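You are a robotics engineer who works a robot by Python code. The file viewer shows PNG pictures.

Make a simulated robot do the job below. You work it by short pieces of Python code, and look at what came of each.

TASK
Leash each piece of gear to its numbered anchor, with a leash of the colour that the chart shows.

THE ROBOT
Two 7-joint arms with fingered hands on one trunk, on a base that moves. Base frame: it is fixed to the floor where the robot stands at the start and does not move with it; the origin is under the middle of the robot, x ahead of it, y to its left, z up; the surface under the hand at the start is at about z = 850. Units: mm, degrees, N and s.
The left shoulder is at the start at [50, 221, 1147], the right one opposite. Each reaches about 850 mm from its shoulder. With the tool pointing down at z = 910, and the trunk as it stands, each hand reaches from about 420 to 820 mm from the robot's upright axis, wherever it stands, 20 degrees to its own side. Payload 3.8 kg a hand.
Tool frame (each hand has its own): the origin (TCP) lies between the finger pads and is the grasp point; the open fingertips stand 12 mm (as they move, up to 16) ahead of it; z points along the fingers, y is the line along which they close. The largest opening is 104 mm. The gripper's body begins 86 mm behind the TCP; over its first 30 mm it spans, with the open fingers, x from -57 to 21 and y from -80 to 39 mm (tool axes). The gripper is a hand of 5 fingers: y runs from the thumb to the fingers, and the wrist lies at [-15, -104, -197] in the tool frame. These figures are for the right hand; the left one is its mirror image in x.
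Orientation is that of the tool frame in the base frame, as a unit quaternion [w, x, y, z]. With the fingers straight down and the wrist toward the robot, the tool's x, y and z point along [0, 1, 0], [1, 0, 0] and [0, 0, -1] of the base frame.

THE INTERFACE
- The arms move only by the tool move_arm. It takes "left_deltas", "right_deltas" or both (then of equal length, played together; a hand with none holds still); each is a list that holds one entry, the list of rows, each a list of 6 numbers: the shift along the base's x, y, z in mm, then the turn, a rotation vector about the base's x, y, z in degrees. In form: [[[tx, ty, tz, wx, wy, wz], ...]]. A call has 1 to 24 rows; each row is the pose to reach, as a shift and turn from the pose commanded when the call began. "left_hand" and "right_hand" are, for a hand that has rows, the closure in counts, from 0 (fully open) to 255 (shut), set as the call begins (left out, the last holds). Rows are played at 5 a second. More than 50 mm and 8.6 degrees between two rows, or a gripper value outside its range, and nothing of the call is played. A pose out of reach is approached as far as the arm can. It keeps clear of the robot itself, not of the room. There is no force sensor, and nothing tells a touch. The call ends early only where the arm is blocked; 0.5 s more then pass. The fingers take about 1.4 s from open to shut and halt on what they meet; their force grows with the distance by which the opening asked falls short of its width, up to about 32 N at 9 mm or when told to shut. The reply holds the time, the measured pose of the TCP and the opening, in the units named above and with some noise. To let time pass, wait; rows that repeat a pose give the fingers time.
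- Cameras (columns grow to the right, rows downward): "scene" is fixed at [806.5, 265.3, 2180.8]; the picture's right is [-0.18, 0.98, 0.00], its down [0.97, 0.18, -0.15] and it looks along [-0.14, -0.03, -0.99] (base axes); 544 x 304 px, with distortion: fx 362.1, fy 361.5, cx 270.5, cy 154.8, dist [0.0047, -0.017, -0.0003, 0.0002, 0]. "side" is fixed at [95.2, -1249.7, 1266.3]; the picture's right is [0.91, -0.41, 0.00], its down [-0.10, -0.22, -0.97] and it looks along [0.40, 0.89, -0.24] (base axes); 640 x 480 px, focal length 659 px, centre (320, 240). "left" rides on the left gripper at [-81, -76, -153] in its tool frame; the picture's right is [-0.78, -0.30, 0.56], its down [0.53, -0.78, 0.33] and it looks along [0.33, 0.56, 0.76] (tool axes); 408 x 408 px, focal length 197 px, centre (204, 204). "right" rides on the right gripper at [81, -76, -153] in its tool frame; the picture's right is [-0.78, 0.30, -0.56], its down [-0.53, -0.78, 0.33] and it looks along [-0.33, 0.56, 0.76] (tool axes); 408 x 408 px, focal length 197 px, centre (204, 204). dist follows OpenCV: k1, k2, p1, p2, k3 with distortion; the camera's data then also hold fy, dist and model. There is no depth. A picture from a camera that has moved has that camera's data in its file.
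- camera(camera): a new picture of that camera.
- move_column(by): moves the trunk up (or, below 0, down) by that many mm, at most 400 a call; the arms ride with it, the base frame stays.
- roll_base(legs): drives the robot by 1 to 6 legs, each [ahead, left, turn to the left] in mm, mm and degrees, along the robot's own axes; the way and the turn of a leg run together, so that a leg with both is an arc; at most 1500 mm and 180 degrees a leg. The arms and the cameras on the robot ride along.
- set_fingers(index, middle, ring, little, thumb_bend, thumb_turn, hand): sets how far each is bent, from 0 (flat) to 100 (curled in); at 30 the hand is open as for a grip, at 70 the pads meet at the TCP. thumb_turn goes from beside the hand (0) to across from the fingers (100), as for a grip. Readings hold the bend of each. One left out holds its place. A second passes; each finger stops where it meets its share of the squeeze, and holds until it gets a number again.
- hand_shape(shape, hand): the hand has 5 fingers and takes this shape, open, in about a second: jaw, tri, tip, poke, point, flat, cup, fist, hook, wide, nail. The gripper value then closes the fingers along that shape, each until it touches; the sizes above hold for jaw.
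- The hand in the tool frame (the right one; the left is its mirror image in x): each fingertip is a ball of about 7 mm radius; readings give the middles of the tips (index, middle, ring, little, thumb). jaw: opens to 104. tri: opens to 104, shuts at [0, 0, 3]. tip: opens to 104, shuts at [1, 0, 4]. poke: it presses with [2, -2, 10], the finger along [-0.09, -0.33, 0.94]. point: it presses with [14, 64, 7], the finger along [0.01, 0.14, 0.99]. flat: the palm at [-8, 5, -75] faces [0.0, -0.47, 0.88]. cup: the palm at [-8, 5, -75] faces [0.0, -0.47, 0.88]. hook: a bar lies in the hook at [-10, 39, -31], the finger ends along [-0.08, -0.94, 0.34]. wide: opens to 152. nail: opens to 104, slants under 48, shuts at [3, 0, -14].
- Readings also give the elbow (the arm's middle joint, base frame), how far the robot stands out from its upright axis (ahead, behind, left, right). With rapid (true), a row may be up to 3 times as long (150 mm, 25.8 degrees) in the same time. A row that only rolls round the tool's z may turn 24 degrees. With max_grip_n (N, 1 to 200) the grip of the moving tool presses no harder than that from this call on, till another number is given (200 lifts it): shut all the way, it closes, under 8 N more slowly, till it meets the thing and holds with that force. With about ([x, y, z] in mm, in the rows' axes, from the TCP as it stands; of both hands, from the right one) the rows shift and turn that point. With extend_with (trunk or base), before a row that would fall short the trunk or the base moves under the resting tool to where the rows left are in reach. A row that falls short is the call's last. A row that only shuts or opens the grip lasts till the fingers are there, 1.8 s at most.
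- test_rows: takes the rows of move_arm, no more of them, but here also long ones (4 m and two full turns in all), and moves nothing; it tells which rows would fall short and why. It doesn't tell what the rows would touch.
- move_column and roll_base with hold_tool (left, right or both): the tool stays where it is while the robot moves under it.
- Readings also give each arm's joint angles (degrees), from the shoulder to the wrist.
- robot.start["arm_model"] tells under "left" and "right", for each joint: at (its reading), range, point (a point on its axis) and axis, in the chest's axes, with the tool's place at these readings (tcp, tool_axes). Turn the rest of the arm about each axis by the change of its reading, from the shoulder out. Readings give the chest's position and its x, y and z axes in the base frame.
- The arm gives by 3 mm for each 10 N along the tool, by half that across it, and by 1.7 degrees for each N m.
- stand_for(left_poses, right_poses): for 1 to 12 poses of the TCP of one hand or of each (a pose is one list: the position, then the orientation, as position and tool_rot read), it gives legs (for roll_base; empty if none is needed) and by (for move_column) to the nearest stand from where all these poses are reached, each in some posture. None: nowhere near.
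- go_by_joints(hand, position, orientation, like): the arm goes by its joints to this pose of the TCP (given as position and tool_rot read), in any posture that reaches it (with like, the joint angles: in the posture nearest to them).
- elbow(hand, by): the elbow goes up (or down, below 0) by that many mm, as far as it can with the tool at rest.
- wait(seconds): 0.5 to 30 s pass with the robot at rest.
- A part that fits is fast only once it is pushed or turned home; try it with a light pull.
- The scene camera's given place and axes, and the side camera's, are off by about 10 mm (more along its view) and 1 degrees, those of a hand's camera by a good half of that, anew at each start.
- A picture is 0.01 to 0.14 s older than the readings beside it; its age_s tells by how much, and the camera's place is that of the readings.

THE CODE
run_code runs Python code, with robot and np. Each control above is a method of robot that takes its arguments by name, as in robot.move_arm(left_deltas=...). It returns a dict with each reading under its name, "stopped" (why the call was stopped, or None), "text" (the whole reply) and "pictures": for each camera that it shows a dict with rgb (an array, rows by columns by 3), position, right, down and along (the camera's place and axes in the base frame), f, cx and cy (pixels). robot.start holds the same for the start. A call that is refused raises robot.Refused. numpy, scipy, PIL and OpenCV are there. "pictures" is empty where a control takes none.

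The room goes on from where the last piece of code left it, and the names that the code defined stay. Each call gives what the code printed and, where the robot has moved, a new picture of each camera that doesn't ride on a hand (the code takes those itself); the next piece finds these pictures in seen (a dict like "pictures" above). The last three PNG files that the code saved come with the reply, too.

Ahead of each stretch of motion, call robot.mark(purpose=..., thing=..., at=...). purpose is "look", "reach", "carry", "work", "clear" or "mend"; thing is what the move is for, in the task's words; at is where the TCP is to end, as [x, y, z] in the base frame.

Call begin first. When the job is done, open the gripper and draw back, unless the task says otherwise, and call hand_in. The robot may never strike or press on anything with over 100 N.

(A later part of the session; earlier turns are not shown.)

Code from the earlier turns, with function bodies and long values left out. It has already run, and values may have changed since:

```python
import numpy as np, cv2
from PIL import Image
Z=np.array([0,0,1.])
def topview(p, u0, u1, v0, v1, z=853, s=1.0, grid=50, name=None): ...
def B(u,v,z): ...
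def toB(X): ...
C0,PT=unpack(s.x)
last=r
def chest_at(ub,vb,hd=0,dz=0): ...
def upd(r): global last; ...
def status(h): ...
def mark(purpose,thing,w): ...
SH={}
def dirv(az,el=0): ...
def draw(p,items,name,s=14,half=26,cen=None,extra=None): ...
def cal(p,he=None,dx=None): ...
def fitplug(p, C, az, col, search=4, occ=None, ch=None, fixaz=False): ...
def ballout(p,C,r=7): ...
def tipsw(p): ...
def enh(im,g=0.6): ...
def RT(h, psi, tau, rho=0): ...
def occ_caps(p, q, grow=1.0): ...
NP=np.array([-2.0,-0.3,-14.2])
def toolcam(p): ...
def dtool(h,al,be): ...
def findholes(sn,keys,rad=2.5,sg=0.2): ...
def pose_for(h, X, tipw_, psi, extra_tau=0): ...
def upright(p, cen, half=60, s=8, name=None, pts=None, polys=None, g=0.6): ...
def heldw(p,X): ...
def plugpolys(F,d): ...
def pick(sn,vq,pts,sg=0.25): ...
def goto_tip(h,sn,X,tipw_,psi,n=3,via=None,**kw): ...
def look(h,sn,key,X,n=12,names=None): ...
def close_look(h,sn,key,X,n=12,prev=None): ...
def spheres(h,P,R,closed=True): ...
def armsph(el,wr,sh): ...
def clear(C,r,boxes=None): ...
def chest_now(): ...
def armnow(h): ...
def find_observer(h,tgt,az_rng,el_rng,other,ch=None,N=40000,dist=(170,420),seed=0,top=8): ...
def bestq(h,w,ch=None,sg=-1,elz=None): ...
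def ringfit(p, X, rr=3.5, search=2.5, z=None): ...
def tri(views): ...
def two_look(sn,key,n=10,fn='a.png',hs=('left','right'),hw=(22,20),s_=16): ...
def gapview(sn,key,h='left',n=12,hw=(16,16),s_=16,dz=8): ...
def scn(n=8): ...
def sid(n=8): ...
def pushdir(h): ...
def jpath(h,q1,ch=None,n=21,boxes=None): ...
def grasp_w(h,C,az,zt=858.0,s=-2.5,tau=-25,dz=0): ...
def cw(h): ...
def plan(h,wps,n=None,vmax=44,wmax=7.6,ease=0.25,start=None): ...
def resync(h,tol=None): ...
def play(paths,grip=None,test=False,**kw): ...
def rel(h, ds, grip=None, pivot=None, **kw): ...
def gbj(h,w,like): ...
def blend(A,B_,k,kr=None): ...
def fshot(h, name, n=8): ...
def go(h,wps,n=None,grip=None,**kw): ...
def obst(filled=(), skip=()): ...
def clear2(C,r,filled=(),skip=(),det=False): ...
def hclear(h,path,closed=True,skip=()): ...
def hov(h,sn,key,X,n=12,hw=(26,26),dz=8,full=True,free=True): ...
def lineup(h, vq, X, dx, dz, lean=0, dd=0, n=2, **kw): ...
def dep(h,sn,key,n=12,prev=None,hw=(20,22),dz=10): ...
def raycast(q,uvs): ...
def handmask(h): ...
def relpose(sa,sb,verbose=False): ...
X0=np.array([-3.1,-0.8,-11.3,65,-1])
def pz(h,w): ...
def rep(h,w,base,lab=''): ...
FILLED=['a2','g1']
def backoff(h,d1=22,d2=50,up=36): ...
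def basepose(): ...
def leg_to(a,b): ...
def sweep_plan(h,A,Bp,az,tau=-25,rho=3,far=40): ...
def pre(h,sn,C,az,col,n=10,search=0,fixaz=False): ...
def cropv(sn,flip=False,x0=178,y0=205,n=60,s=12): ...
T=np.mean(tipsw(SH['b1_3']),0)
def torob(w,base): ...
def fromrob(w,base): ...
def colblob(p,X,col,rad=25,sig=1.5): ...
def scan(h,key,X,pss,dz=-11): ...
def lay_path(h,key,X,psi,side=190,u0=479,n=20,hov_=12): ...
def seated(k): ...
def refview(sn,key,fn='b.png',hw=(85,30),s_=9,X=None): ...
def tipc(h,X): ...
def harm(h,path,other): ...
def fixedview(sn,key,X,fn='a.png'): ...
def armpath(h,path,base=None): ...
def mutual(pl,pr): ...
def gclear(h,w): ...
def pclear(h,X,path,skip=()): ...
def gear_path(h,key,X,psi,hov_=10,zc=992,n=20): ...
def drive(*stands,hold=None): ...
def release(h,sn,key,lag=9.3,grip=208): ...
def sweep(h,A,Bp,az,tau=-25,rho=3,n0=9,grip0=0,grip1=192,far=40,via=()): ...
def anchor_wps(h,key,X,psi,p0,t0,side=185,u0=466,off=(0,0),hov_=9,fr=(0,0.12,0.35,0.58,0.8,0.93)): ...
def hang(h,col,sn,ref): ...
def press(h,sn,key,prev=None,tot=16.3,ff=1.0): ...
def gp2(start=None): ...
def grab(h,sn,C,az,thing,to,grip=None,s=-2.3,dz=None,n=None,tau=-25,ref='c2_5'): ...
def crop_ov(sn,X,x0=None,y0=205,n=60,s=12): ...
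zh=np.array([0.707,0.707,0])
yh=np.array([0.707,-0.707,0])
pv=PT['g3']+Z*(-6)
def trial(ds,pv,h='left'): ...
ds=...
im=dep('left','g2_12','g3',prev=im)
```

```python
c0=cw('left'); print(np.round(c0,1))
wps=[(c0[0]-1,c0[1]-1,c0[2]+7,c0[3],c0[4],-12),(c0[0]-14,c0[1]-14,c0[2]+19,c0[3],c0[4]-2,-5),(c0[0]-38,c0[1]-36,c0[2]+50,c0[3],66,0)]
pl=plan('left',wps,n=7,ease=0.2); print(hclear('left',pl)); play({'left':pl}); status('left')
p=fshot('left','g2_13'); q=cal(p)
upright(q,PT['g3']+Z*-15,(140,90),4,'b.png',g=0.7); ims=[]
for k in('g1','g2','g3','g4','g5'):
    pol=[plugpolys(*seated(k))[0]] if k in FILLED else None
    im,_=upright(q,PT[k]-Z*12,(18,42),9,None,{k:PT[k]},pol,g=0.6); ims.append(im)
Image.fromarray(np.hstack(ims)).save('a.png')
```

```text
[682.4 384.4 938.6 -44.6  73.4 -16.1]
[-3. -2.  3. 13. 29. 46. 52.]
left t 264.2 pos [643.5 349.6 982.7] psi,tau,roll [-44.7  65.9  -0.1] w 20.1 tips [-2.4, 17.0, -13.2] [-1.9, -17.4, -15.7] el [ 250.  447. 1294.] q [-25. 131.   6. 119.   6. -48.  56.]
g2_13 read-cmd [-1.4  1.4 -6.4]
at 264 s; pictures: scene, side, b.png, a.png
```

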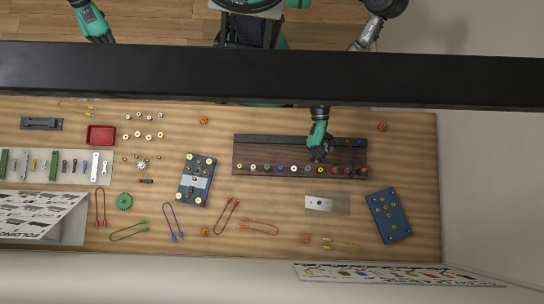

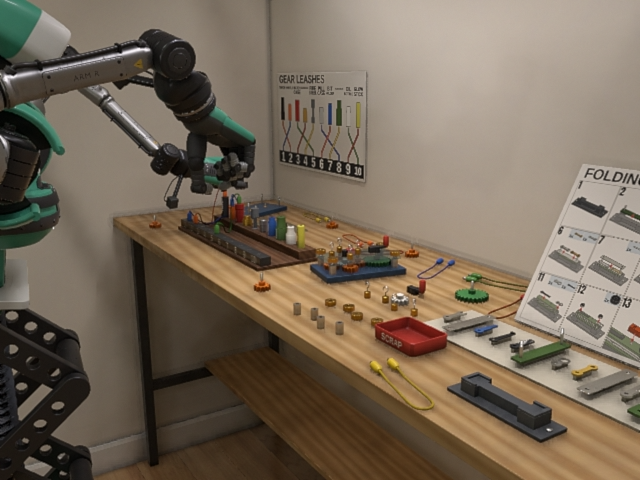

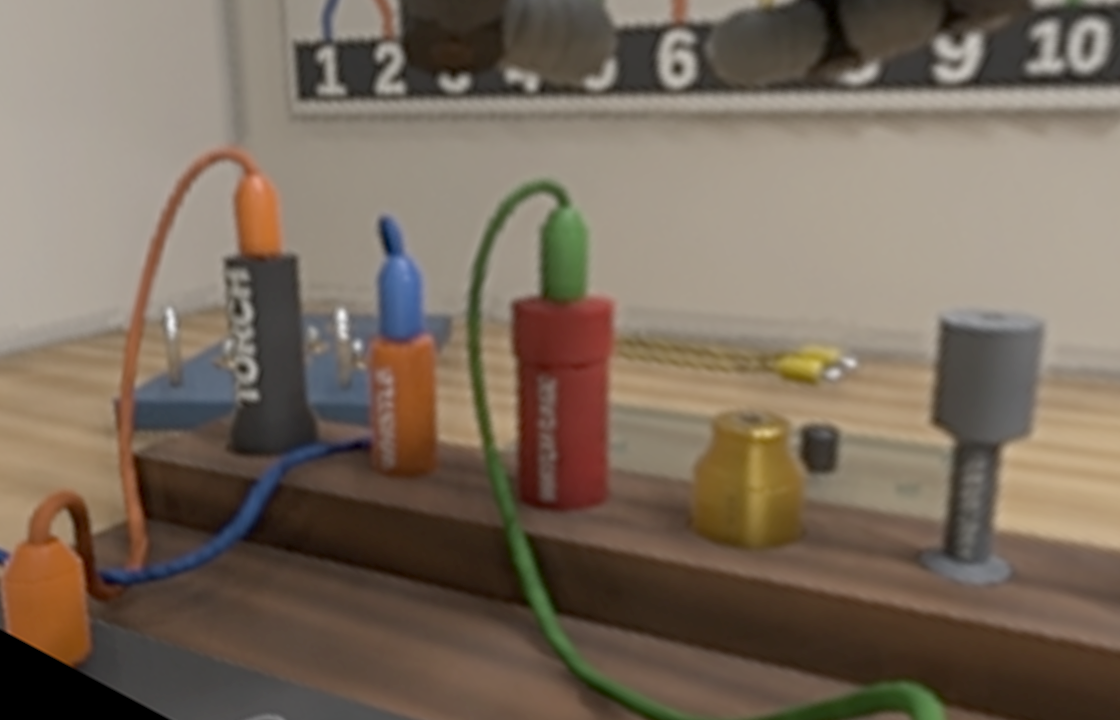

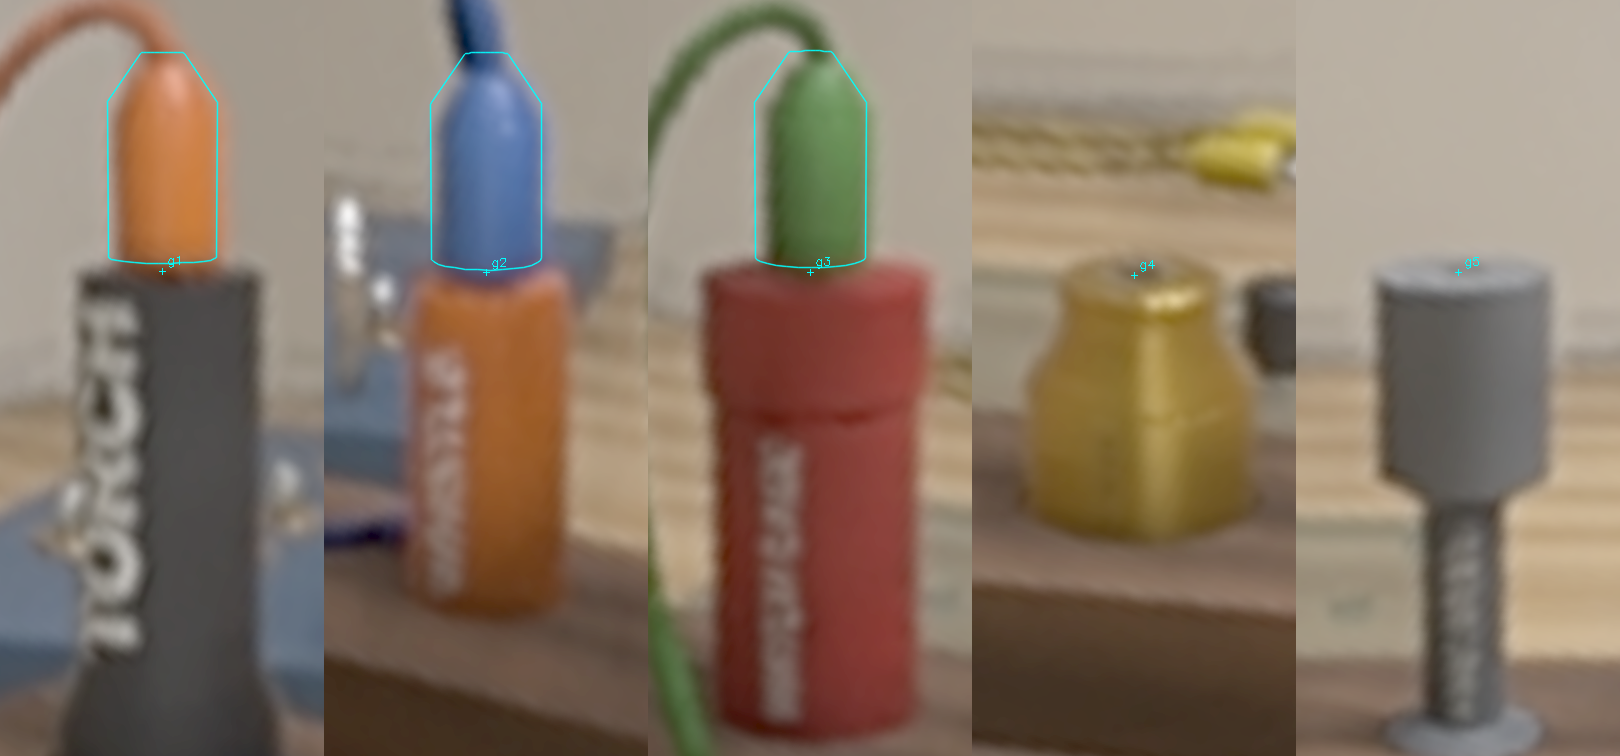

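```python
import linecache
b0=basepose(); SR=(160,0,25); XR0=np.array([3.5,-1.0,-11.2,65.5,-2.5])
print('right at a3'); 
def scan2(h,key,X,pss,base,dz=-11):
    ch=chest_at(*base)
    for ps in pss:
        w=pose_for(h,X,PT[key]+Z*dz,ps); C_,r_=spheres(h,B(*w[:3]),RT(h,*w[3:])); c_=clear2(C_,r_,FILLED,(key,),True); b=bestq(h,w,ch)
        print(ps,[float(x) if not isinstance(x,list) else x for x in c_],None if b is None else (b[0].round().astype(int).tolist(),round(b[1]),b[2].round().astype(int).tolist()),'cam',toB(C_[9]).round())
scan2('right','a3',XR0,(60,70,80,90,100),(30,100,10))
print('left at g4'); scan2('left','g4',X0,(-20,-30,-45,-60,-75,-90),(30,100,10))
print('left at a3'); scan2('left','a3',X0,(-60,-70,-80,-90,-100),(30,100,10))
wt=(471,-308,1060,32,-12,0); print(np.round(fromrob(torob(wt,b0),SR)))
bq=bestq('right',wt,elz=1100); print(bq[0].round(),bq[1]); print(jpath('right',bq[0]).round()[::2])
for wl_r in((400,300,1080,-20,0,0),(380,330,1080,-25,0,0),(420,280,1080,-30,10,0)):
    wl=fromrob(wl_r,b0); b_=bestq('left',wl,elz=1080); print(np.round(wl),b_[0].round(),round(b_[1]),b_[2].round(),np.round(fromrob(wl_r,SR))); print(jpath('left',b_[0]).round()[::4].tolist())
```

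```text
right at a3
60 [-9.3, 26.0, [563.0, 427.0, 905.0, 6.0], -0.8] ([73, -16, -92, 61, -7, -78, 21], 7, [340, 43, 1029]) cam [376. 394. 873.]
70 [-5.1, 25.0, [563.0, 427.0, 905.0, 6.0], -1.8] ([74, -9, -93, 71, -7, -71, 19], 14, [360, 8, 1028]) cam [376. 361. 873.]
80 [2.8, 25.0, [563.0, 427.0, 905.0, 6.0], -1.8] ([75, -2, -94, 79, -6, -62, 16], 21, [373, -24, 1029]) cam [382. 329. 873.]
90 [8.7, 24.0, [563.0, 427.0, 905.0, 6.0], -1.8] ([75, 4, -93, 83, -6, -51, 12], 27, [382, -53, 1030]) cam [393. 298. 873.]
100 [12.2, 24.0, [563.0, 427.0, 905.0, 6.0], -1.8] ([75, 9, -92, 85, -3, -39, 7], 32, [386, -78, 1030]) cam [410. 270. 873.]
left at g4
-20 [-4.0, 2.0, [673.0, 283.0, 934.0, 9.0], 2.3] ([72, 20, -78, 81, -5, -79, 14], 36, [283, 444, 1028]) cam [539. 199. 901.]
-30 [-4.5, 13.0, [673.0, 283.0, 934.0, 9.0], 16.4] ([72, 27, -79, 88, -4, -70, 12], 45, [267, 474, 1031]) cam [518. 224. 901.]
-45 [-6.6, 25.0, [673.0, 283.0, 934.0, 9.0], 25.6] ([70, 36, -78, 94, -1, -53, 5], 50, [240, 510, 1034]) cam [496. 268. 901.]
-60 [-10.0, 26.0, [673.0, 283.0, 934.0, 9.0], 24.8] ([67, 42, -73, 95, 8, -34, -8], 49, [215, 534, 1033]) cam [485. 316. 901.]
-75 [-4.4, 25.0, [673.0, 283.0, 934.0, 9.0], 24.8] ([64, 45, -67, 92, 44, -19, -49], 52, [200, 544, 1029]) cam [488. 365. 901.]
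-90 [-8.9, 21.0, [673.0, 379.0, 930.0, 14.0], 24.8] ([62, 44, -62, 83, 106, -24, -118], 54, [200, 541, 1025]) cam [503. 412. 901.]
left at a3
-60 [12.3, 21.0, [563.0, 427.0, 905.0, 6.0], -0.4] ([49, 62, -65, 117, -3, -34, -1], 27, [113, 588, 1033]) cam [375. 364. 876.]
-70 [6.8, 21.0, [563.0, 427.0, 905.0, 6.0], -1.3] ([42, 63, -55, 115, 15, -20, -22], 29, [96, 590, 1029]) cam [376. 397. 876.]
-80 [2.1, 21.0, [563.0, 427.0, 905.0, 6.0], -1.3] ([37, 63, -47, 110, 67, -14, -78], 34, [88, 589, 1024]) cam [382. 429. 876.]
-90 [-0.9, 21.0, [563.0, 427.0, 905.0, 6.0], -1.3] ([45, 65, -54, 105, 119, -18, -130], 39, [97, 594, 1039]) cam [393. 460. 876.]
-100 [-2.5, 22.0, [563.0, 427.0, 905.0, 6.0], -1.3] ([29, 51, -27, 97, 111, -43, -135], 37, [97, 558, 976]) cam [410. 488. 876.]
[ 739.  -40. 1060.   65.  -12.    0.]
[ 82.  70. -53.  97. 106. -78. -10.] 36.98614309711661
[[ 293. -373. 1100.  265.  435.]
 [ 310. -375. 1098.  255.  424.]
 [ 327. -374. 1096.  245.  411.]
 [ 345. -372. 1093.  234.  398.]
 [ 363. -369. 1089.  224.  385.]
 [ 381. -364. 1085.  213.  371.]
 [ 400. -356. 1081.  203.  358.]
 [ 418. -347. 1076.  193.  345.]
 [ 436. -336. 1071.  185.  334.]
 [ 454. -323. 1065.  177.  323.]
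 [ 471. -308. 1060.  172.  313.]]
[ 444.  283. 1080.  -28.    0.    0.] [ 20.  72.  22. 131.  86. -92.  17.] 13 [ 170.  524. 1076.] [ 396.  441. 1080.    5.    0.    0.]
[[644.0, 350.0, 984.0, 40.0, 170.0], [622.0, 391.0, 1022.0, 85.0, 209.0], [585.0, 404.0, 1036.0, 113.0, 180.0], [543.0, 382.0, 1040.0, 138.0, 165.0], [498.0, 336.0, 1053.0, 177.0, 162.0], [444.0, 283.0, 1080.0, 222.0, 174.0]]
[ 428.  315. 1080.  -33.    0.    0.] [ -8.  74.  50. 129.  94. -89.   6.] 15 [ 129.  534. 1083.] [ 365.  460. 1080.    0.    0.    0.]
[[644.0, 350.0, 984.0, 40.0, 170.0], [624.0, 366.0, 1008.0, 71.0, 209.0], [589.0, 370.0, 1022.0, 98.0, 185.0], [543.0, 359.0, 1033.0, 132.0, 167.0], [490.0, 337.0, 1052.0, 180.0, 160.0], [428.0, 315.0, 1080.0, 228.0, 164.0]]
[ 461.  260. 1080.  -38.   10.    0.] [ 39.  73.   0. 131.  82. -90.  10.] 13 [ 195.  518. 1090.] [ 422.  431. 1080.   -5.   10.    0.]
[[644.0, 350.0, 984.0, 40.0, 170.0], [619.0, 409.0, 1029.0, 92.0, 208.0], [581.0, 427.0, 1040.0, 117.0, 178.0], [544.0, 398.0, 1040.0, 136.0, 163.0], [508.0, 335.0, 1050.0, 168.0, 164.0], [461.0, 260.0, 1080.0, 216.0, 180.0]]
at 264 s; pictures: none, as the robot has not moved
```

```python
def Xfor(h,tau,s=-1.0):
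    # plug in the tool frame after a pick at this tilt (from the measured X0 at -25)
    sx=1 if h=='left' else -1; x0=X0 if h=='left' else XR0; n_=NP*[sx,1,1]; d=x0[:3]-n_
    M=RT(h,0,tau).T@RT(h,0,-25); d=M@d; dd=dtool(h,90+tau+(x0[3]-65),x0[4])
    return np.r_[n_+d+dd*(-1.0-s),90+tau+(x0[3]-65),x0[4]]
print(Xfor('left',-12,-0.7),Xfor('left',-33,-2))
for tau in(-30,-33,-36):
    print('tau',tau,gclear('left',grasp_w('left',B(470,200,857),-90,s=-2,tau=tau))); scan2('left','g4',Xfor('left',tau,-2),(20,10,0,-10,-20,-30,-45,-75),(30,100,10),dz=-9)
for wl_r in((480,330,1080,-20,0,0),(500,300,1060,-10,0,0),(470,360,1060,-10,0,0)):
    wl=fromrob(wl_r,b0); b_=bestq('left',wl,elz=1080); print(np.round(wl),b_[0].round(),round(b_[1]),b_[2].round(),np.round(fromrob(wl_r,SR))); print(jpath('left',b_[0]).round()[::4].tolist())
```

```text
[ -3.43  -0.79 -11.68  78.    -1.  ] [ -3.52  -0.82 -10.63  57.    -1.  ]
tau -30 (np.float64(20.7), 26, [517.0, 214.0, 882.0])
20 [-15.6, 9.0, [673.0, 138.0, 936.0, 14.0], 19.0] ([85, -18, -88, 15, 14, -88, 31], 5, [320, 255, 1087]) cam [655. 143. 919.]
10 [6.8, 2.0, [673.0, 283.0, 934.0, 9.0], 30.0] ([76, -2, -73, 48, -5, -94, 24], 21, [318, 337, 1048]) cam [622. 149. 919.]
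0 [2.1, 2.0, [673.0, 283.0, 934.0, 9.0], 20.7] ([97, 6, -112, 63, 32, -86, 40], 29, [330, 380, 1129]) cam [592. 160. 919.]
-10 [-0.1, 2.0, [673.0, 283.0, 934.0, 9.0], 18.0] ([98, 13, -111, 74, 27, -81, 38], 34, [321, 416, 1134]) cam [563. 177. 919.]
-20 [0.3, 2.0, [673.0, 283.0, 934.0, 9.0], 19.2] ([70, 21, -73, 82, -2, -78, 12], 37, [279, 446, 1023]) cam [538. 198. 919.]
-30 [0.5, 13.0, [673.0, 283.0, 934.0, 9.0], 28.8] ([70, 27, -73, 89, 0, -69, 8], 46, [263, 475, 1024]) cam [517. 224. 919.]
-45 [-5.9, 25.0, [673.0, 283.0, 934.0, 9.0], 28.6] ([67, 35, -71, 94, 6, -53, -1], 50, [237, 508, 1025]) cam [495. 268. 919.]
-75 [-5.1, 26.0, [673.0, 283.0, 934.0, 9.0], 27.8] ([67, 45, -68, 91, 54, -23, -55], 53, [206, 544, 1039]) cam [487. 365. 919.]
tau -33 (np.float64(20.7), 26, [517.0, 215.0, 882.0])
20 [-15.3, 9.0, [673.0, 138.0, 936.0, 14.0], 27.8] ([84, -12, -84, 26, 12, -92, 32], 11, [325, 285, 1084]) cam [655. 143. 928.]
10 [8.2, 2.0, [673.0, 283.0, 934.0, 9.0], 30.0] ([91, 1, -101, 50, 28, -91, 37], 24, [331, 351, 1105]) cam [622. 149. 928.]
0 [3.9, 2.0, [673.0, 283.0, 934.0, 9.0], 29.0] ([99, 7, -113, 64, 35, -84, 42], 30, [329, 385, 1137]) cam [592. 161. 928.]
-10 [2.1, 2.0, [673.0, 283.0, 934.0, 9.0], 26.8] ([99, 14, -112, 75, 30, -79, 40], 35, [320, 420, 1141]) cam [563. 177. 928.]
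-20 [2.4, 2.0, [673.0, 283.0, 934.0, 9.0], 27.8] ([71, 22, -73, 83, 1, -77, 13], 38, [280, 450, 1028]) cam [538. 199. 928.]
-30 [2.7, 13.0, [673.0, 283.0, 934.0, 9.0], 29.8] ([71, 28, -73, 89, 4, -68, 9], 47, [264, 478, 1029]) cam [517. 224. 928.]
-45 [-5.4, 25.0, [673.0, 283.0, 934.0, 9.0], 28.6] ([69, 35, -71, 94, 11, -53, -2], 50, [239, 509, 1030]) cam [495. 268. 928.]
-75 [-5.7, 26.0, [673.0, 283.0, 934.0, 9.0], 27.9] ([63, 42, -61, 90, 60, -28, -62], 54, [207, 536, 1024]) cam [488. 365. 928.]
tau -36 (np.float64(20.7), 26, [517.0, 216.0, 881.0])
20 [-14.6, 9.0, [673.0, 138.0, 936.0, 14.0], 29.9] ([84, -9, -82, 32, 12, -93, 33], 14, [327, 303, 1082]) cam [654. 144. 937.]
10 [9.9, 2.0, [673.0, 283.0, 934.0, 9.0], 30.0] ([93, 2, -103, 52, 32, -90, 40], 25, [331, 359, 1112]) cam [622. 150. 937.]
0 [6.1, 2.0, [673.0, 283.0, 934.0, 9.0], 30.0] ([97, 9, -108, 66, 34, -84, 41], 31, [327, 395, 1131]) cam [591. 162. 937.]
-10 [4.5, 2.0, [673.0, 283.0, 934.0, 9.0], 30.0] ([93, 17, -101, 75, 24, -80, 35], 35, [313, 433, 1115]) cam [563. 178. 937.]
-20 [4.6, 2.0, [673.0, 283.0, 934.0, 9.0], 30.0] ([73, 22, -73, 83, 5, -76, 14], 39, [280, 454, 1033]) cam [538. 200. 937.]
-30 [5.1, 13.0, [673.0, 283.0, 934.0, 9.0], 29.8] ([72, 28, -73, 88, 8, -67, 9], 48, [265, 480, 1034]) cam [518. 225. 937.]
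-45 [-4.9, 25.0, [673.0, 283.0, 934.0, 9.0], 28.7] ([70, 35, -71, 93, 15, -52, -3], 51, [241, 511, 1034]) cam [496. 269. 937.]
-75 [-6.4, 26.0, [673.0, 283.0, 934.0, 9.0], 27.9] ([64, 42, -61, 89, 63, -31, -63], 55, [211, 535, 1029]) cam [488. 366. 937.]
[ 528.  301. 1080.  -28.    0.    0.] [ 61.  79. -27. 113.  88. -80.  10.] 31 [ 196.  523. 1128.] [ 456.  502. 1080.    5.    0.    0.]
[[644.0, 350.0, 984.0, 40.0, 170.0], [623.0, 453.0, 1042.0, 103.0, 208.0], [585.0, 498.0, 1049.0, 124.0, 179.0], [560.0, 477.0, 1037.0, 124.0, 163.0], [548.0, 402.0, 1041.0, 134.0, 162.0], [527.0, 301.0, 1080.0, 181.0, 175.0]]
[ 543.  269. 1060.  -18.    0.    0.] [ 63.  71. -31. 115.  74. -84.  25.] 29 [ 227.  506. 1105.] [ 486.  483. 1060.   15.    0.    0.]
[[644.0, 350.0, 984.0, 40.0, 170.0], [622.0, 454.0, 1038.0, 100.0, 204.0], [587.0, 496.0, 1039.0, 116.0, 173.0], [567.0, 466.0, 1020.0, 109.0, 161.0], [561.0, 380.0, 1022.0, 113.0, 168.0], [543.0, 269.0, 1060.0, 155.0, 192.0]]
[ 522.  332. 1060.  -18.    0.    0.] [ 31.  74.   4. 116.  78. -86.  16.] 28 [ 184.  522. 1088.] [ 434.  525. 1060.   15.    0.    0.]
[[644.0, 350.0, 984.0, 40.0, 170.0], [630.0, 421.0, 1032.0, 92.0, 209.0], [600.0, 459.0, 1045.0, 115.0, 180.0], [571.0, 452.0, 1039.0, 122.0, 164.0], [547.0, 404.0, 1038.0, 133.0, 163.0], [522.0, 332.0, 1060.0, 167.0, 176.0]]
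at 264 s; pictures: none, as the robot has not moved
```

```python
wl=fromrob((470,360,1060,-10,0,0),b0); mark('clear','green leash',wl)
gbj('left',wl,bestq('left',wl,elz=1080)[0]); status('left')
mark('reach','red leash',(791,5,875))
gbj('right',wt,bq[0]); status('right')
drive(SR); status('right')
p=fshot('right','r1_0'); Image.fromarray(cv2.resize(p['rgb'],(816,816),interpolation=cv2.INTER_CUBIC)).save('a.png')
S=scn(16); Image.fromarray(enh(topview(S,700,980,-120,220,857,3,50),0.8)).save('b.png')
```

```text
left t 266.5 pos [ 522.1  331.9 1059.2] psi,tau,roll [-17.6   0.2   0.1] w 20.1 tips [-2.4, 17.0, -13.2] [-1.9, -17.4, -15.7] el [ 183.  522. 1095.] q [ 31.  75.   3. 116.  77. -85.  16.]
right t 268.6 pos [ 470.3 -307.3 1059.7] psi,tau,roll [ 32.1 -12.2  -0. ] w 19.6 tips [2.4, 16.2, -13.0] [3.1, -17.7, -15.1] el [ 110. -469. 1129.] q [ 79.  70. -51.  97. 105. -78. -10.]
legs [[148.0, -64.0, 33.0]] base [160.2  -0.2  25.9] stands out [574.0, 351.0, 576.0, 558.0]
right t 271.1 pos [ 741.   -32.1 1059.6] psi,tau,roll [ 65.7 -12.2  -0.1] w 19.6 tips [2.4, 16.2, -13.0] [3.1, -17.7, -15.1] el [ 531. -364. 1126.] q [ 79.  70. -51.  97. 105. -78. -10.]
r1_0 read-cmd [-0.5  0.2  0.3]
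at 271 s; pictures: scene, side, a.png, b.png
```

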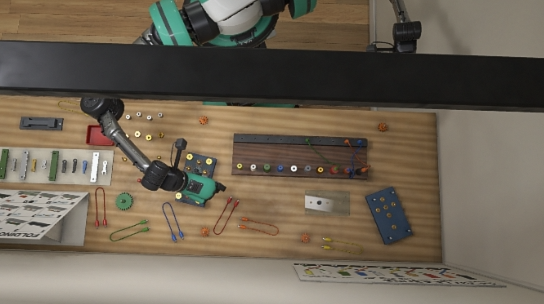

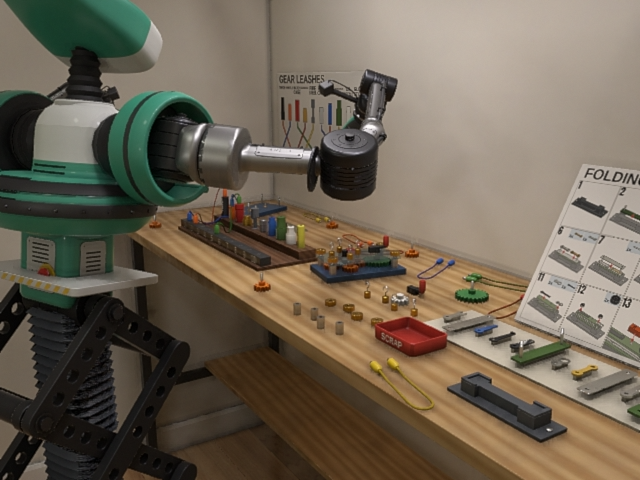

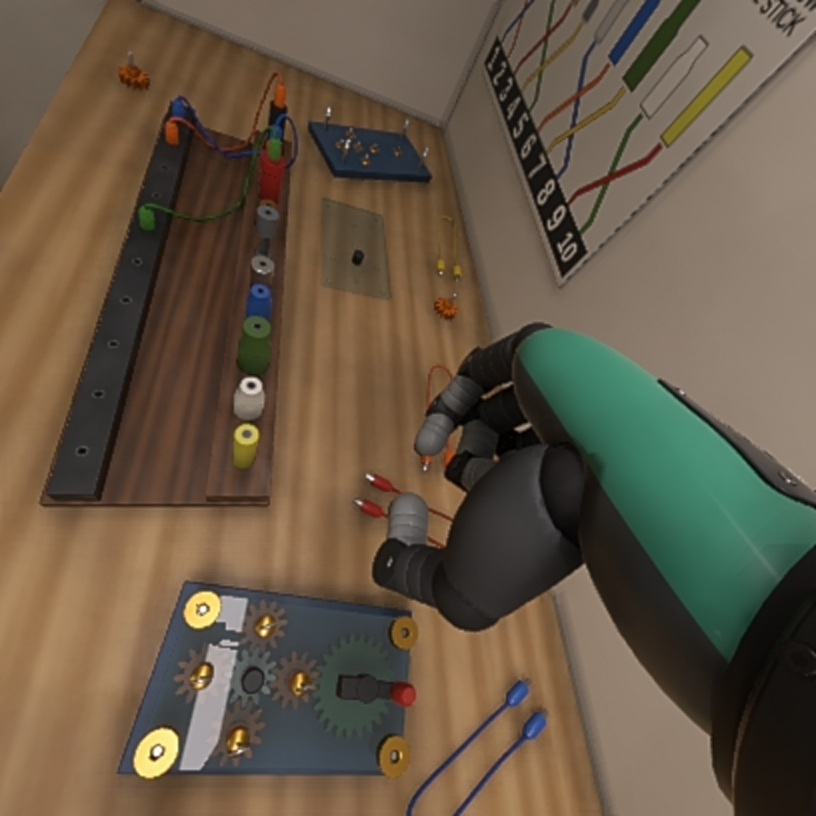

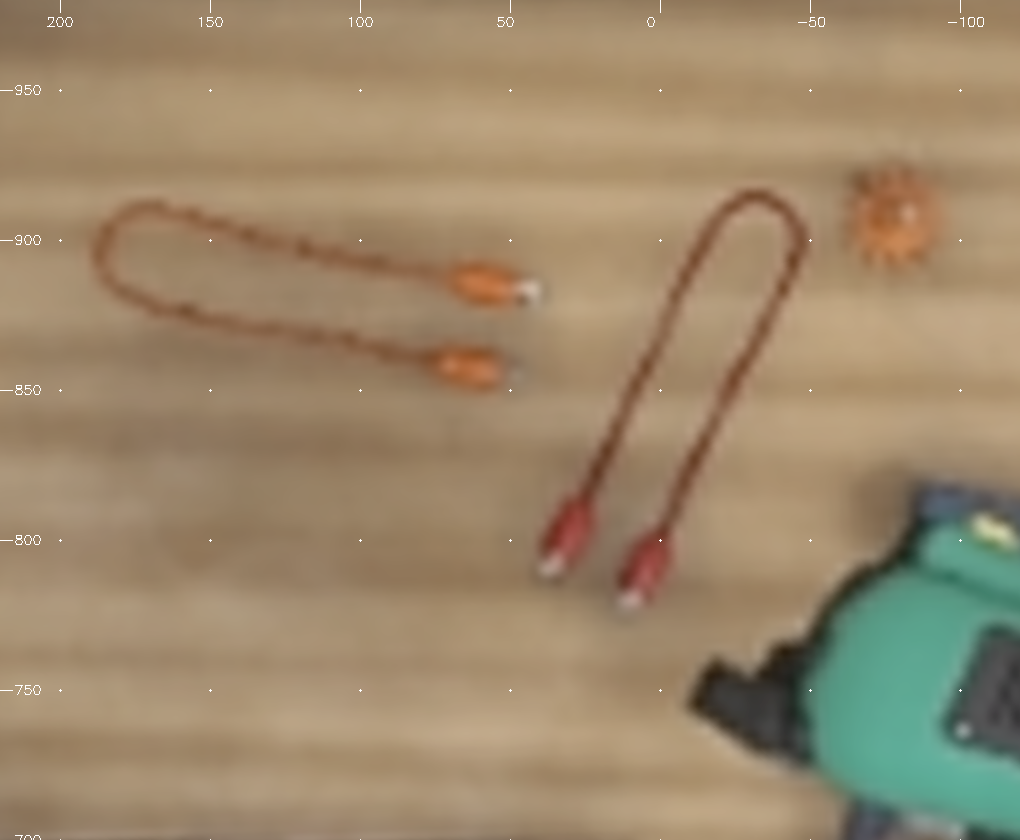

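```python
q=cal(SH['r1_0'])
A,azA,e1=fitplug(q,B(791,5,857),155,'r',4); Bp,azB,e2=fitplug(q,B(803,30,857),155,'r',4); print(toB(A).round(1),azA,e1,toB(Bp).round(1),azB,e2)
im=enh(topview(q,600,860,-160,90,857,4,20),0.7); Image.fromarray(im).save('a.png')
Image.fromarray(draw(q,[(A+9*dirv(azA),dirv(azA)),(Bp+9*dirv(azB),dirv(azB))],None,12,33)).save('b.png')
# finger places seen so far, by grip width
seen_t=sorted({(round(p_['read'][p_['hand']+'_grip_width']),p_['hand'],tuple(p_['read'][p_['hand']+'_fingertips'][0]),tuple(p_['read'][p_['hand']+'_fingertips'][4])) for p_ in SH.values() if 'read' in p_ and 'hand' in p_ and isinstance(p_['read'],dict) and p_['read'][p_['hand']+'_grip_width']>21})
for s_ in seen_t: print(s_)
```

```text
[790.8   4.4 857. ] 154.90892842011903 0.042833280601350575 [803.1  28.5 857. ] 155.0022009772916 0.046263541155005396
Traceback (most recent call last):
  File "code185", line 6, in <module>
    seen_t=sorted({(round(p_['read'][p_['hand']+'_grip_width']),p_['hand'],tuple(p_['read'][p_['hand']+'_fingertips'][0]),tuple(p_['read'][p_['hand']+'_fingertips'][4])) for p_ in SH.values() if 'read' in p_ and 'hand' in p_ and isinstance(p_['read'],dict) and p_['read'][p_['hand']+'_grip_width']>21})
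                                                                                                                                                                                                                                                                     ~~~~~~~~~~^^^^^^^^^^^^^^^^^^^^^^^^^^
KeyError: 'scene_grip_width'
at 271 s; pictures: a.png, b.png
```

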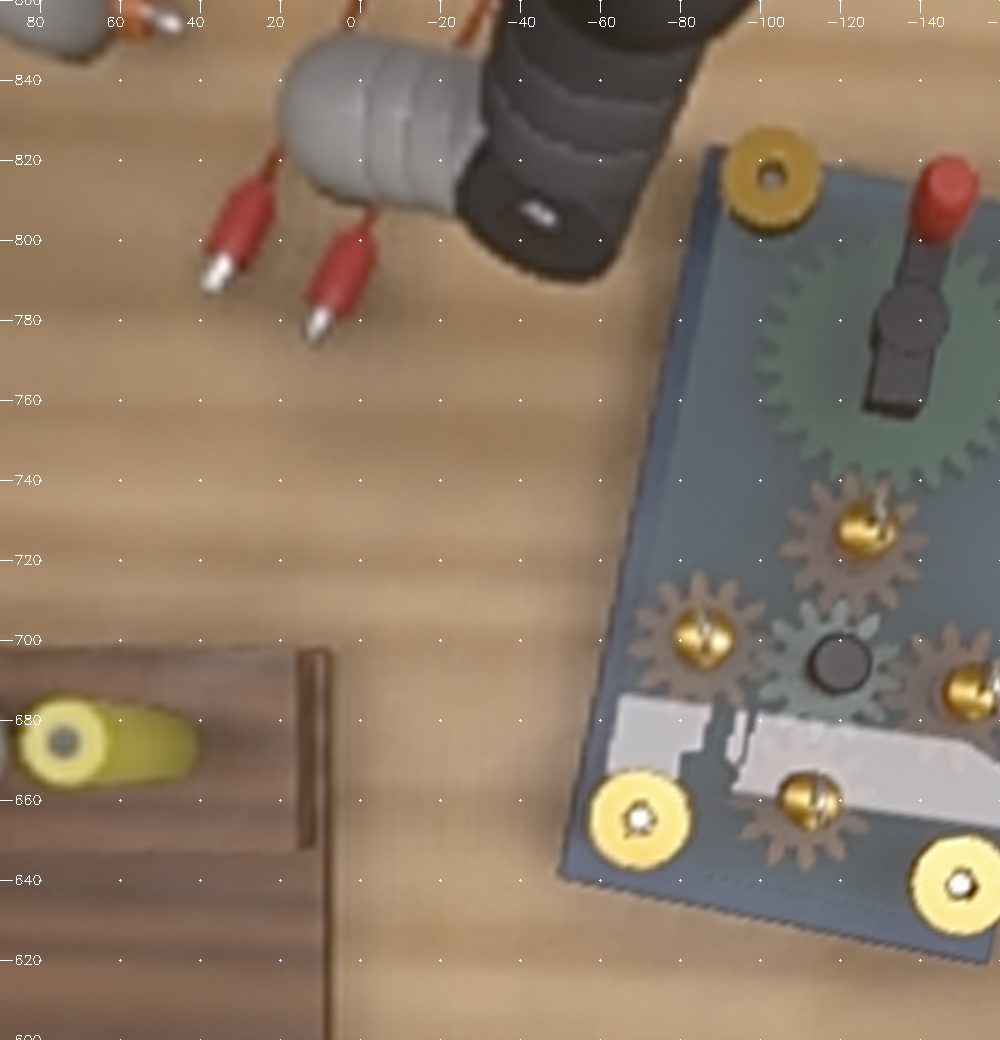

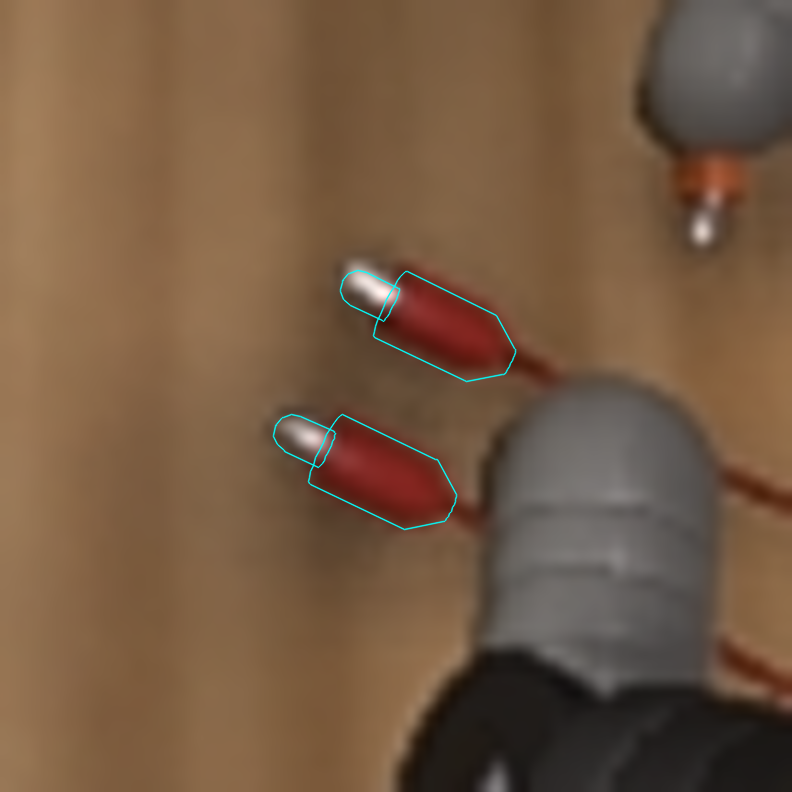

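```python
def sweep_plan(h,A,Bp,az,tau=-25,rho=3,far=40,tip=None):
    psi=az+90 if h=='left' else az-90; psi=(psi+180)%360-180; R=RT(h,psi,tau,rho); y=dirv(psi)
    tip=np.array([0.1 if h=='right' else -0.3,57.5,2.3]) if tip is None else np.array(tip); gap=(Bp-A)@y; base=Bp-y*gap-2*dirv(az); print('gap',gap.round(1))
    def w(s,dz):
        T=base+y*s; T[2]=859.3+dz; return tuple(toB(T-R@tip))+(psi,tau,rho)
    return [w(gap/2+0.7,45),w(gap/2+0.7,12),w(gap/2+0.7,0)],[w(gap/2+5,0),w(far,0)]
Bp=Bp+0.7*dirv(65)
dn,sw=sweep_plan('right',A,Bp,155,rho=4,tip=[1.5,37,3])
pl=plan('right',[dn[0],tuple(np.array(dn[1])+[0,0,10,0,0,0])],ease=0.25); print(len(pl)); 
if play({'right':pl},test=True):
    play({'right':pl},grip={'right':105}); status('right'); print(last['right_fingertips'])
    p=fshot('right','r1_1'); q=cal(p)
    A,azA,e1=fitplug(q,A,155,'r',0,occ=occ_caps(p,q,1.0),fixaz=True); Bp,azB,e2=fitplug(q,Bp,155,'r',0,occ=occ_caps(p,q,1.0),fixaz=True); print(toB(A).round(1),azA,e1,toB(Bp).round(1),azB,e2)
    T=tipsw(p); print(toB(T[0]),toB(T[1]))
    Image.fromarray(np.hstack([cv2.resize(p['rgb'],(792,792),interpolation=cv2.INTER_CUBIC),draw(q,[(A+9*dirv(azA),dirv(azA)),(Bp+9*dirv(azB),dirv(azB))],None,10,39.6,extra=[ballout(q,t) for t in T])[:792]])).save('a.png')
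```

```text
gap 27.8
6
6 rows: every row is in reach
right t 273.2 pos [785.5 -18.7 887.1] psi,tau,roll [ 65.2 -24.8   4. ] w 60.5 tips [0.6, 37.3, -3.9] [0.4, -39.3, -4.6] el [ 552. -312. 1072.] q [ 67.  56. -57.  71. 108. -72. -26.]
[[0.6, 37.3, -3.9], [-9.1, -4.4, -47.5], [-25.6, -7.1, -54.8], [-36.7, -9.1, -60.7], [0.4, -39.3, -4.6]]
r1_1 read-cmd [-1.  -0.2  1.2]
[790.9   5.  857. ] 154.96379132383416 0.05631157578338938 [803.1  30.4 857. ] 155.03966754634988 0.055329183606259234
[802.93  15.43 887.51] [771.23 -54.06 893.41]
Traceback (most recent call last):
  File "code186", line 15, in <module>
    Image.fromarray(np.hstack([cv2.resize(p['rgb'],(792,792),interpolation=cv2.INTER_CUBIC),draw(q,[(A+9*dirv(azA),dirv(azA)),(Bp+9*dirv(azB),dirv(azB))],None,10,39.6,extra=[ballout(q,t) for t in T])[:792]])).save('a.png')
                                                                                            ~~~~^^^^^^^^^^^^^^^^^^^^^^^^^^^^^^^^^^^^^^^^^^^^^^^^^^^^^^^^^^^^^^^^^^^^^^^^^^^^^^^^^^^^^^^^^^^^^^^^^^^^^^^
  File "code14", line 47, in draw
    im=cv2.resize(p['rgb'][y0:y0+2*half,x0:x0+2*half],None,fx=s,fy=s,interpolation=cv2.INTER_CUBIC)
                  ~~~~~~~~^^^^^^^^^^^^^^^^^^^^^^^^^^^
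TypeError: slice indices must be integers or None or have an __index__ method
at 273 s; pictures: scene, side
```

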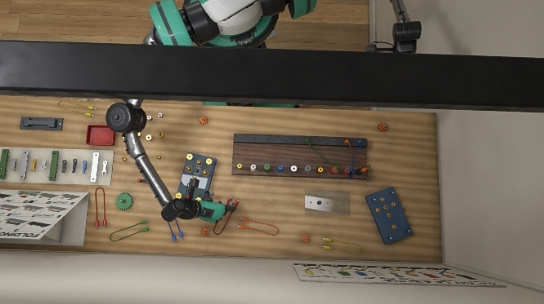

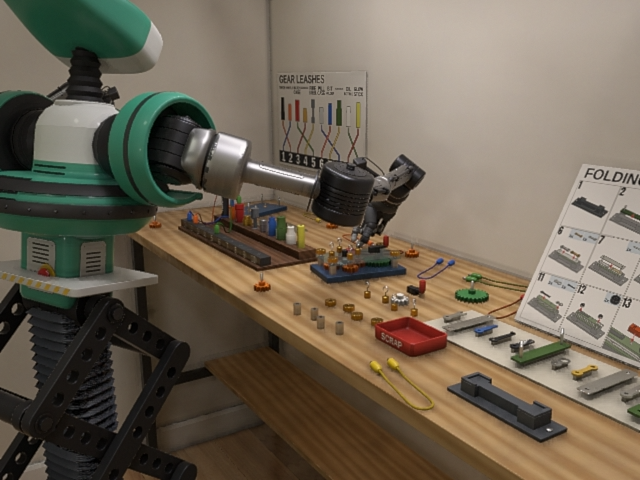

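```python
Image.fromarray(np.hstack([cv2.resize(p['rgb'],(792,792),interpolation=cv2.INTER_CUBIC),draw(q,[(A+9*dirv(azA),dirv(azA)),(Bp+9*dirv(azB),dirv(azB))],None,9,44,extra=[ballout(q,t) for t in T])])).save('a.png')
```

```text
at 273 s; pictures: a.png
```

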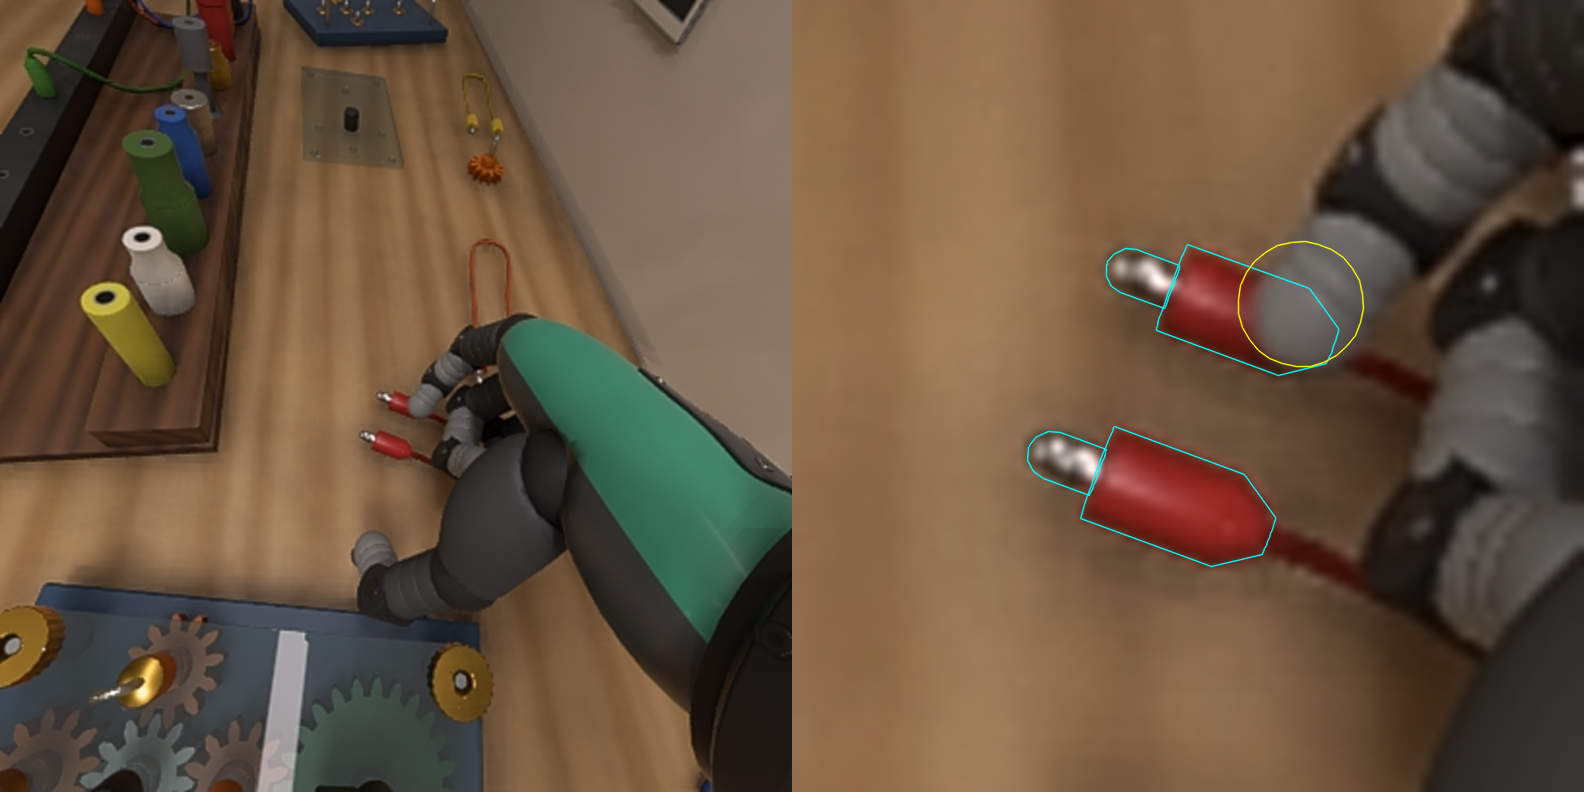

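```python
print({k:v for k,v in last.items() if k.startswith('right') and 'joint' not in k})
print({k:v for k,v in last.items() if k.startswith('left') and 'joint' not in k})
for k,p_ in SH.items():
    if isinstance(p_.get('read'),dict) and p_.get('hand') in('left','right') and p_['read'][p_['hand']+'_grip_width']>30:
        hh=p_['hand']; print(k,hh,p_['read'][hh+'_grip_width'],p_['read'][hh+'_fingertips'][0],p_['read'][hh+'_fingertips'][4],[v for kk,v in p_['read'].items() if kk.startswith(hh) and ('bend' in kk or 'fingers' in kk)])
```

```text
{'right_position': [780.6, 89.4, 887.1], 'right_tool_rot': [-0.217, 0.151, 0.964, -0.002], 'right_grip_width': 60.5, 'right_shape': 'nail', 'right_bend': [50.0, 93.0, 95.0, 96.0, 38.0, 100.0], 'right_fingertips': [[0.6, 37.3, -3.9], [-9.1, -4.4, -47.5], [-25.6, -7.1, -54.8], [-36.7, -9.1, -60.7], [0.4, -39.3, -4.6]], 'right_elbow': [589.4, -233.2, 1072.2]}
{'left_position': [349.8, 583.3, 1059.3], 'left_tool_rot': [-0.002, 0.545, 0.838, -0.001], 'left_grip_width': 20.1, 'left_shape': 'nail', 'left_bend': [72.0, 93.0, 95.0, 96.0, 50.0, 100.0], 'left_fingertips': [[-2.4, 17.0, -13.2], [9.5, -3.9, -47.8], [25.5, -6.4, -55.8], [35.5, -8.5, -61.7], [-1.9, -17.4, -15.7]], 'left_elbow': [-32.9, 500.4, 1089.2]}
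s0_left left 103.8 [-6.0, 57.5, 3.1] [0.5, -59.1, 2.6] [[30.0, 30.0, 30.0, 30.0, 30.0, 97.0]]
s0_right right 103.5 [5.8, 57.9, 3.1] [0.5, -58.7, 1.8] [[30.0, 30.0, 30.0, 30.0, 30.0, 97.0]]
h1r right 104.2 [1.1, 57.4, 2.2] [-0.2, -59.7, 2.7] [[30.0, 93.0, 95.0, 96.0, 30.0, 97.0]]
h7 left 92.9 [-0.4, 57.2, 2.4] [-1.3, -58.1, 2.6] [[31.0, 93.0, 95.0, 96.0, 34.0, 97.0]]
h11 left 95.5 [-0.3, 55.1, 2.6] [-0.9, -57.0, 1.8] [[32.0, 93.0, 95.0, 96.0, 33.0, 97.0]]
r1 right 104.2 [0.1, 57.9, 2.0] [-0.2, -59.7, 2.7] [[30.0, 93.0, 95.0, 96.0, 30.0, 97.0]]
h26r right 104.2 [0.1, 57.9, 2.0] [-0.2, -59.7, 2.7] [[30.0, 93.0, 95.0, 96.0, 30.0, 97.0]]
h27r right 104.2 [0.1, 57.9, 2.0] [-0.2, -59.7, 2.7] [[30.0, 93.0, 95.0, 96.0, 30.0, 97.0]]
h28r right 104.2 [0.1, 57.9, 2.0] [-0.2, -59.7, 2.7] [[30.0, 93.0, 95.0, 96.0, 30.0, 97.0]]
h29r right 104.2 [0.1, 57.9, 2.0] [-0.2, -59.7, 2.7] [[30.0, 93.0, 95.0, 96.0, 30.0, 97.0]]
h30r right 104.2 [0.1, 57.9, 2.0] [-0.2, -59.7, 2.7] [[30.0, 93.0, 95.0, 96.0, 30.0, 97.0]]
h31r right 104.2 [0.1, 57.9, 2.0] [-0.2, -59.7, 2.7] [[30.0, 93.0, 95.0, 96.0, 30.0, 97.0]]
h32r right 104.2 [0.1, 57.9, 2.0] [-0.2, -59.7, 2.7] [[30.0, 93.0, 95.0, 96.0, 30.0, 97.0]]
h33r right 104.2 [0.1, 57.9, 2.0] [-0.2, -59.7, 2.7] [[30.0, 93.0, 95.0, 96.0, 30.0, 97.0]]
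h34r right 104.2 [0.1, 57.9, 2.0] [-0.2, -59.7, 2.7] [[30.0, 93.0, 95.0, 96.0, 30.0, 97.0]]
h35r right 104.2 [0.1, 57.9, 2.0] [-0.2, -59.7, 2.7] [[30.0, 93.0, 95.0, 96.0, 30.0, 97.0]]
h36r right 104.2 [0.1, 57.9, 2.0] [-0.2, -59.7, 2.7] [[30.0, 93.0, 95.0, 96.0, 30.0, 97.0]]
h37r right 104.2 [0.1, 57.9, 2.0] [-0.2, -59.7, 2.7] [[30.0, 93.0, 95.0, 96.0, 30.0, 97.0]]
h38r right 104.2 [0.1, 57.9, 2.0] [-0.2, -59.7, 2.7] [[30.0, 93.0, 95.0, 96.0, 30.0, 97.0]]
c2_0r right 104.2 [0.1, 57.9, 2.0] [-0.2, -59.7, 2.7] [[30.0, 93.0, 95.0, 96.0, 30.0, 97.0]]
c2_1r right 104.2 [0.1, 57.9, 2.0] [-0.2, -59.7, 2.7] [[30.0, 93.0, 95.0, 96.0, 30.0, 97.0]]
b1_0 right 104.2 [0.1, 57.9, 2.0] [-0.2, -59.7, 2.7] [[30.0, 93.0, 95.0, 96.0, 30.0, 97.0]]
b1_1 right 104.2 [0.1, 57.9, 2.0] [-0.2, -59.7, 2.7] [[30.0, 93.0, 95.0, 96.0, 30.0, 97.0]]
r1_1 right 60.5 [0.6, 37.3, -3.9] [0.4, -39.3, -4.6] [[50.0, 93.0, 95.0, 96.0, 38.0, 100.0]]
at 273 s; pictures: none, as the robot has not moved
```

```python
upd(robot.set_fingers(index=30,thumb_bend=54,hand='right')); print(last['right_fingertips'])
tip=last['right_fingertips'][0]
dn,sw=sweep_plan('right',A,Bp,155,rho=10,tip=tip)
p1=plan('right',dn[1:],n=5); p2=plan('right',sw,n=4,start=p1[-1])
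print([toB(P_+R_@np.array(tip)).round(1).tolist() for P_,R_ in p1+p2])
P_,R_=p1[-1]; print([toB(P_+R_@np.array(t_)).round().tolist() for t_ in(last['right_fingertips'][4],(2,-34,-17),(3,-44,-40),(3,-48,-58))])
```

```text
[[5.5, 38.3, 3.9], [-9.1, -4.4, -47.5], [-25.6, -7.1, -54.8], [-36.7, -9.1, -60.7], [-14.7, -25.7, 1.3]]
gap 28.1
[[796.6, 19.0, 881.8], [797.8, 18.4, 879.6], [798.9, 17.7, 875.6], [799.3, 17.4, 864.2], [799.3, 17.4, 859.3], [801.1, 21.2, 859.3], [804.6, 28.9, 859.3], [808.2, 36.5, 859.3], [809.9, 40.3, 859.3]]
[[790.0, -49.0, 864.0], [781.0, -49.0, 889.0], [787.0, -59.0, 912.0], [793.0, -63.0, 928.0]]
at 274 s; pictures: scene, side
```

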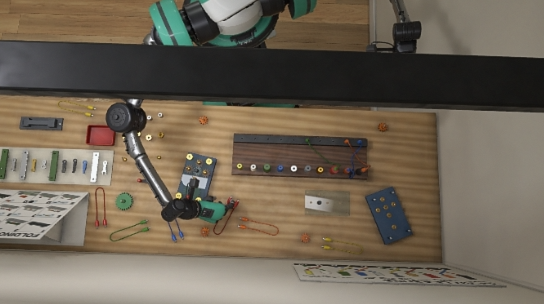

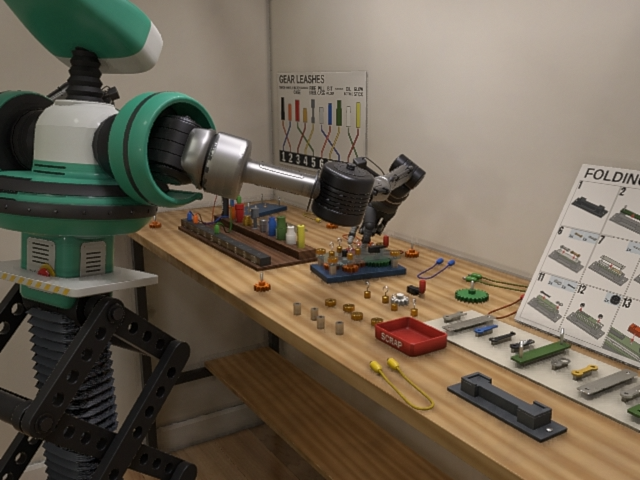

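```python
print(last['text'][:900])
r=upd(robot.camera(camera='right')); print(last['right_bend'],last['right_fingertips'],last.get('right_shape'))
Image.fromarray(cv2.resize(r['pictures']['right']['rgb'],(816,816),interpolation=cv2.INTER_CUBIC)).save('a.png')
```

```text
time: 274.5
left_position: [349.8, 583.3, 1059.3]
left_tool_rot: [-0.002, 0.545, 0.838, -0.001]
left_grip_width: 20.1
left_shape: nail
left_bend: [72.0, 93.0, 95.0, 96.0, 50.0, 100.0]
left_fingertips: [[-2.4, 17.0, -13.2], [9.5, -3.9, -47.8], [25.5, -6.4, -55.8], [35.5, -8.5, -61.7], [-1.9, -17.4, -15.7]]
left_joint angles: [31.5, 74.9, 3.2, 116.3, 77.5, -85.2, 16.3]
left_elbow: [-32.9, 500.4, 1089.2]
right_position: [780.6, 89.6, 887.2]
right_tool_rot: [-0.217, 0.151, 0.964, -0.002]
right_grip_width: 52.1
right_shape: fingers
right_bend: [46.0, 93.0, 95.0, 96.0, 54.0, 100.0]
right_fingertips: [[5.5, 38.3, 3.9], [-9.1, -4.4, -47.5], [-25.6, -7.1, -54.8], [-36.7, -9.1, -60.7], [-14.7, -25.7, 1.3]]
right_joint angles: [67.4, 56.4, -57.0, 71.3, 108.4, -72.5, -25.6]
right_elbow: [589.4, -233.2, 1072.2]
trunk travel left (down, up): [-227.0, 229.0]
robot x, y, heading: [158.5, 21.7, 33.8]
sta
[46.0, 93.0, 95.0, 96.0, 54.0, 100.0] [[5.5, 38.3, 3.9], [-9.1, -4.4, -47.5], [-25.6, -7.1, -54.8], [-36.7, -9.1, -60.7], [-14.7, -25.7, 1.3]] fingers
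at 274 s; pictures: a.png
```

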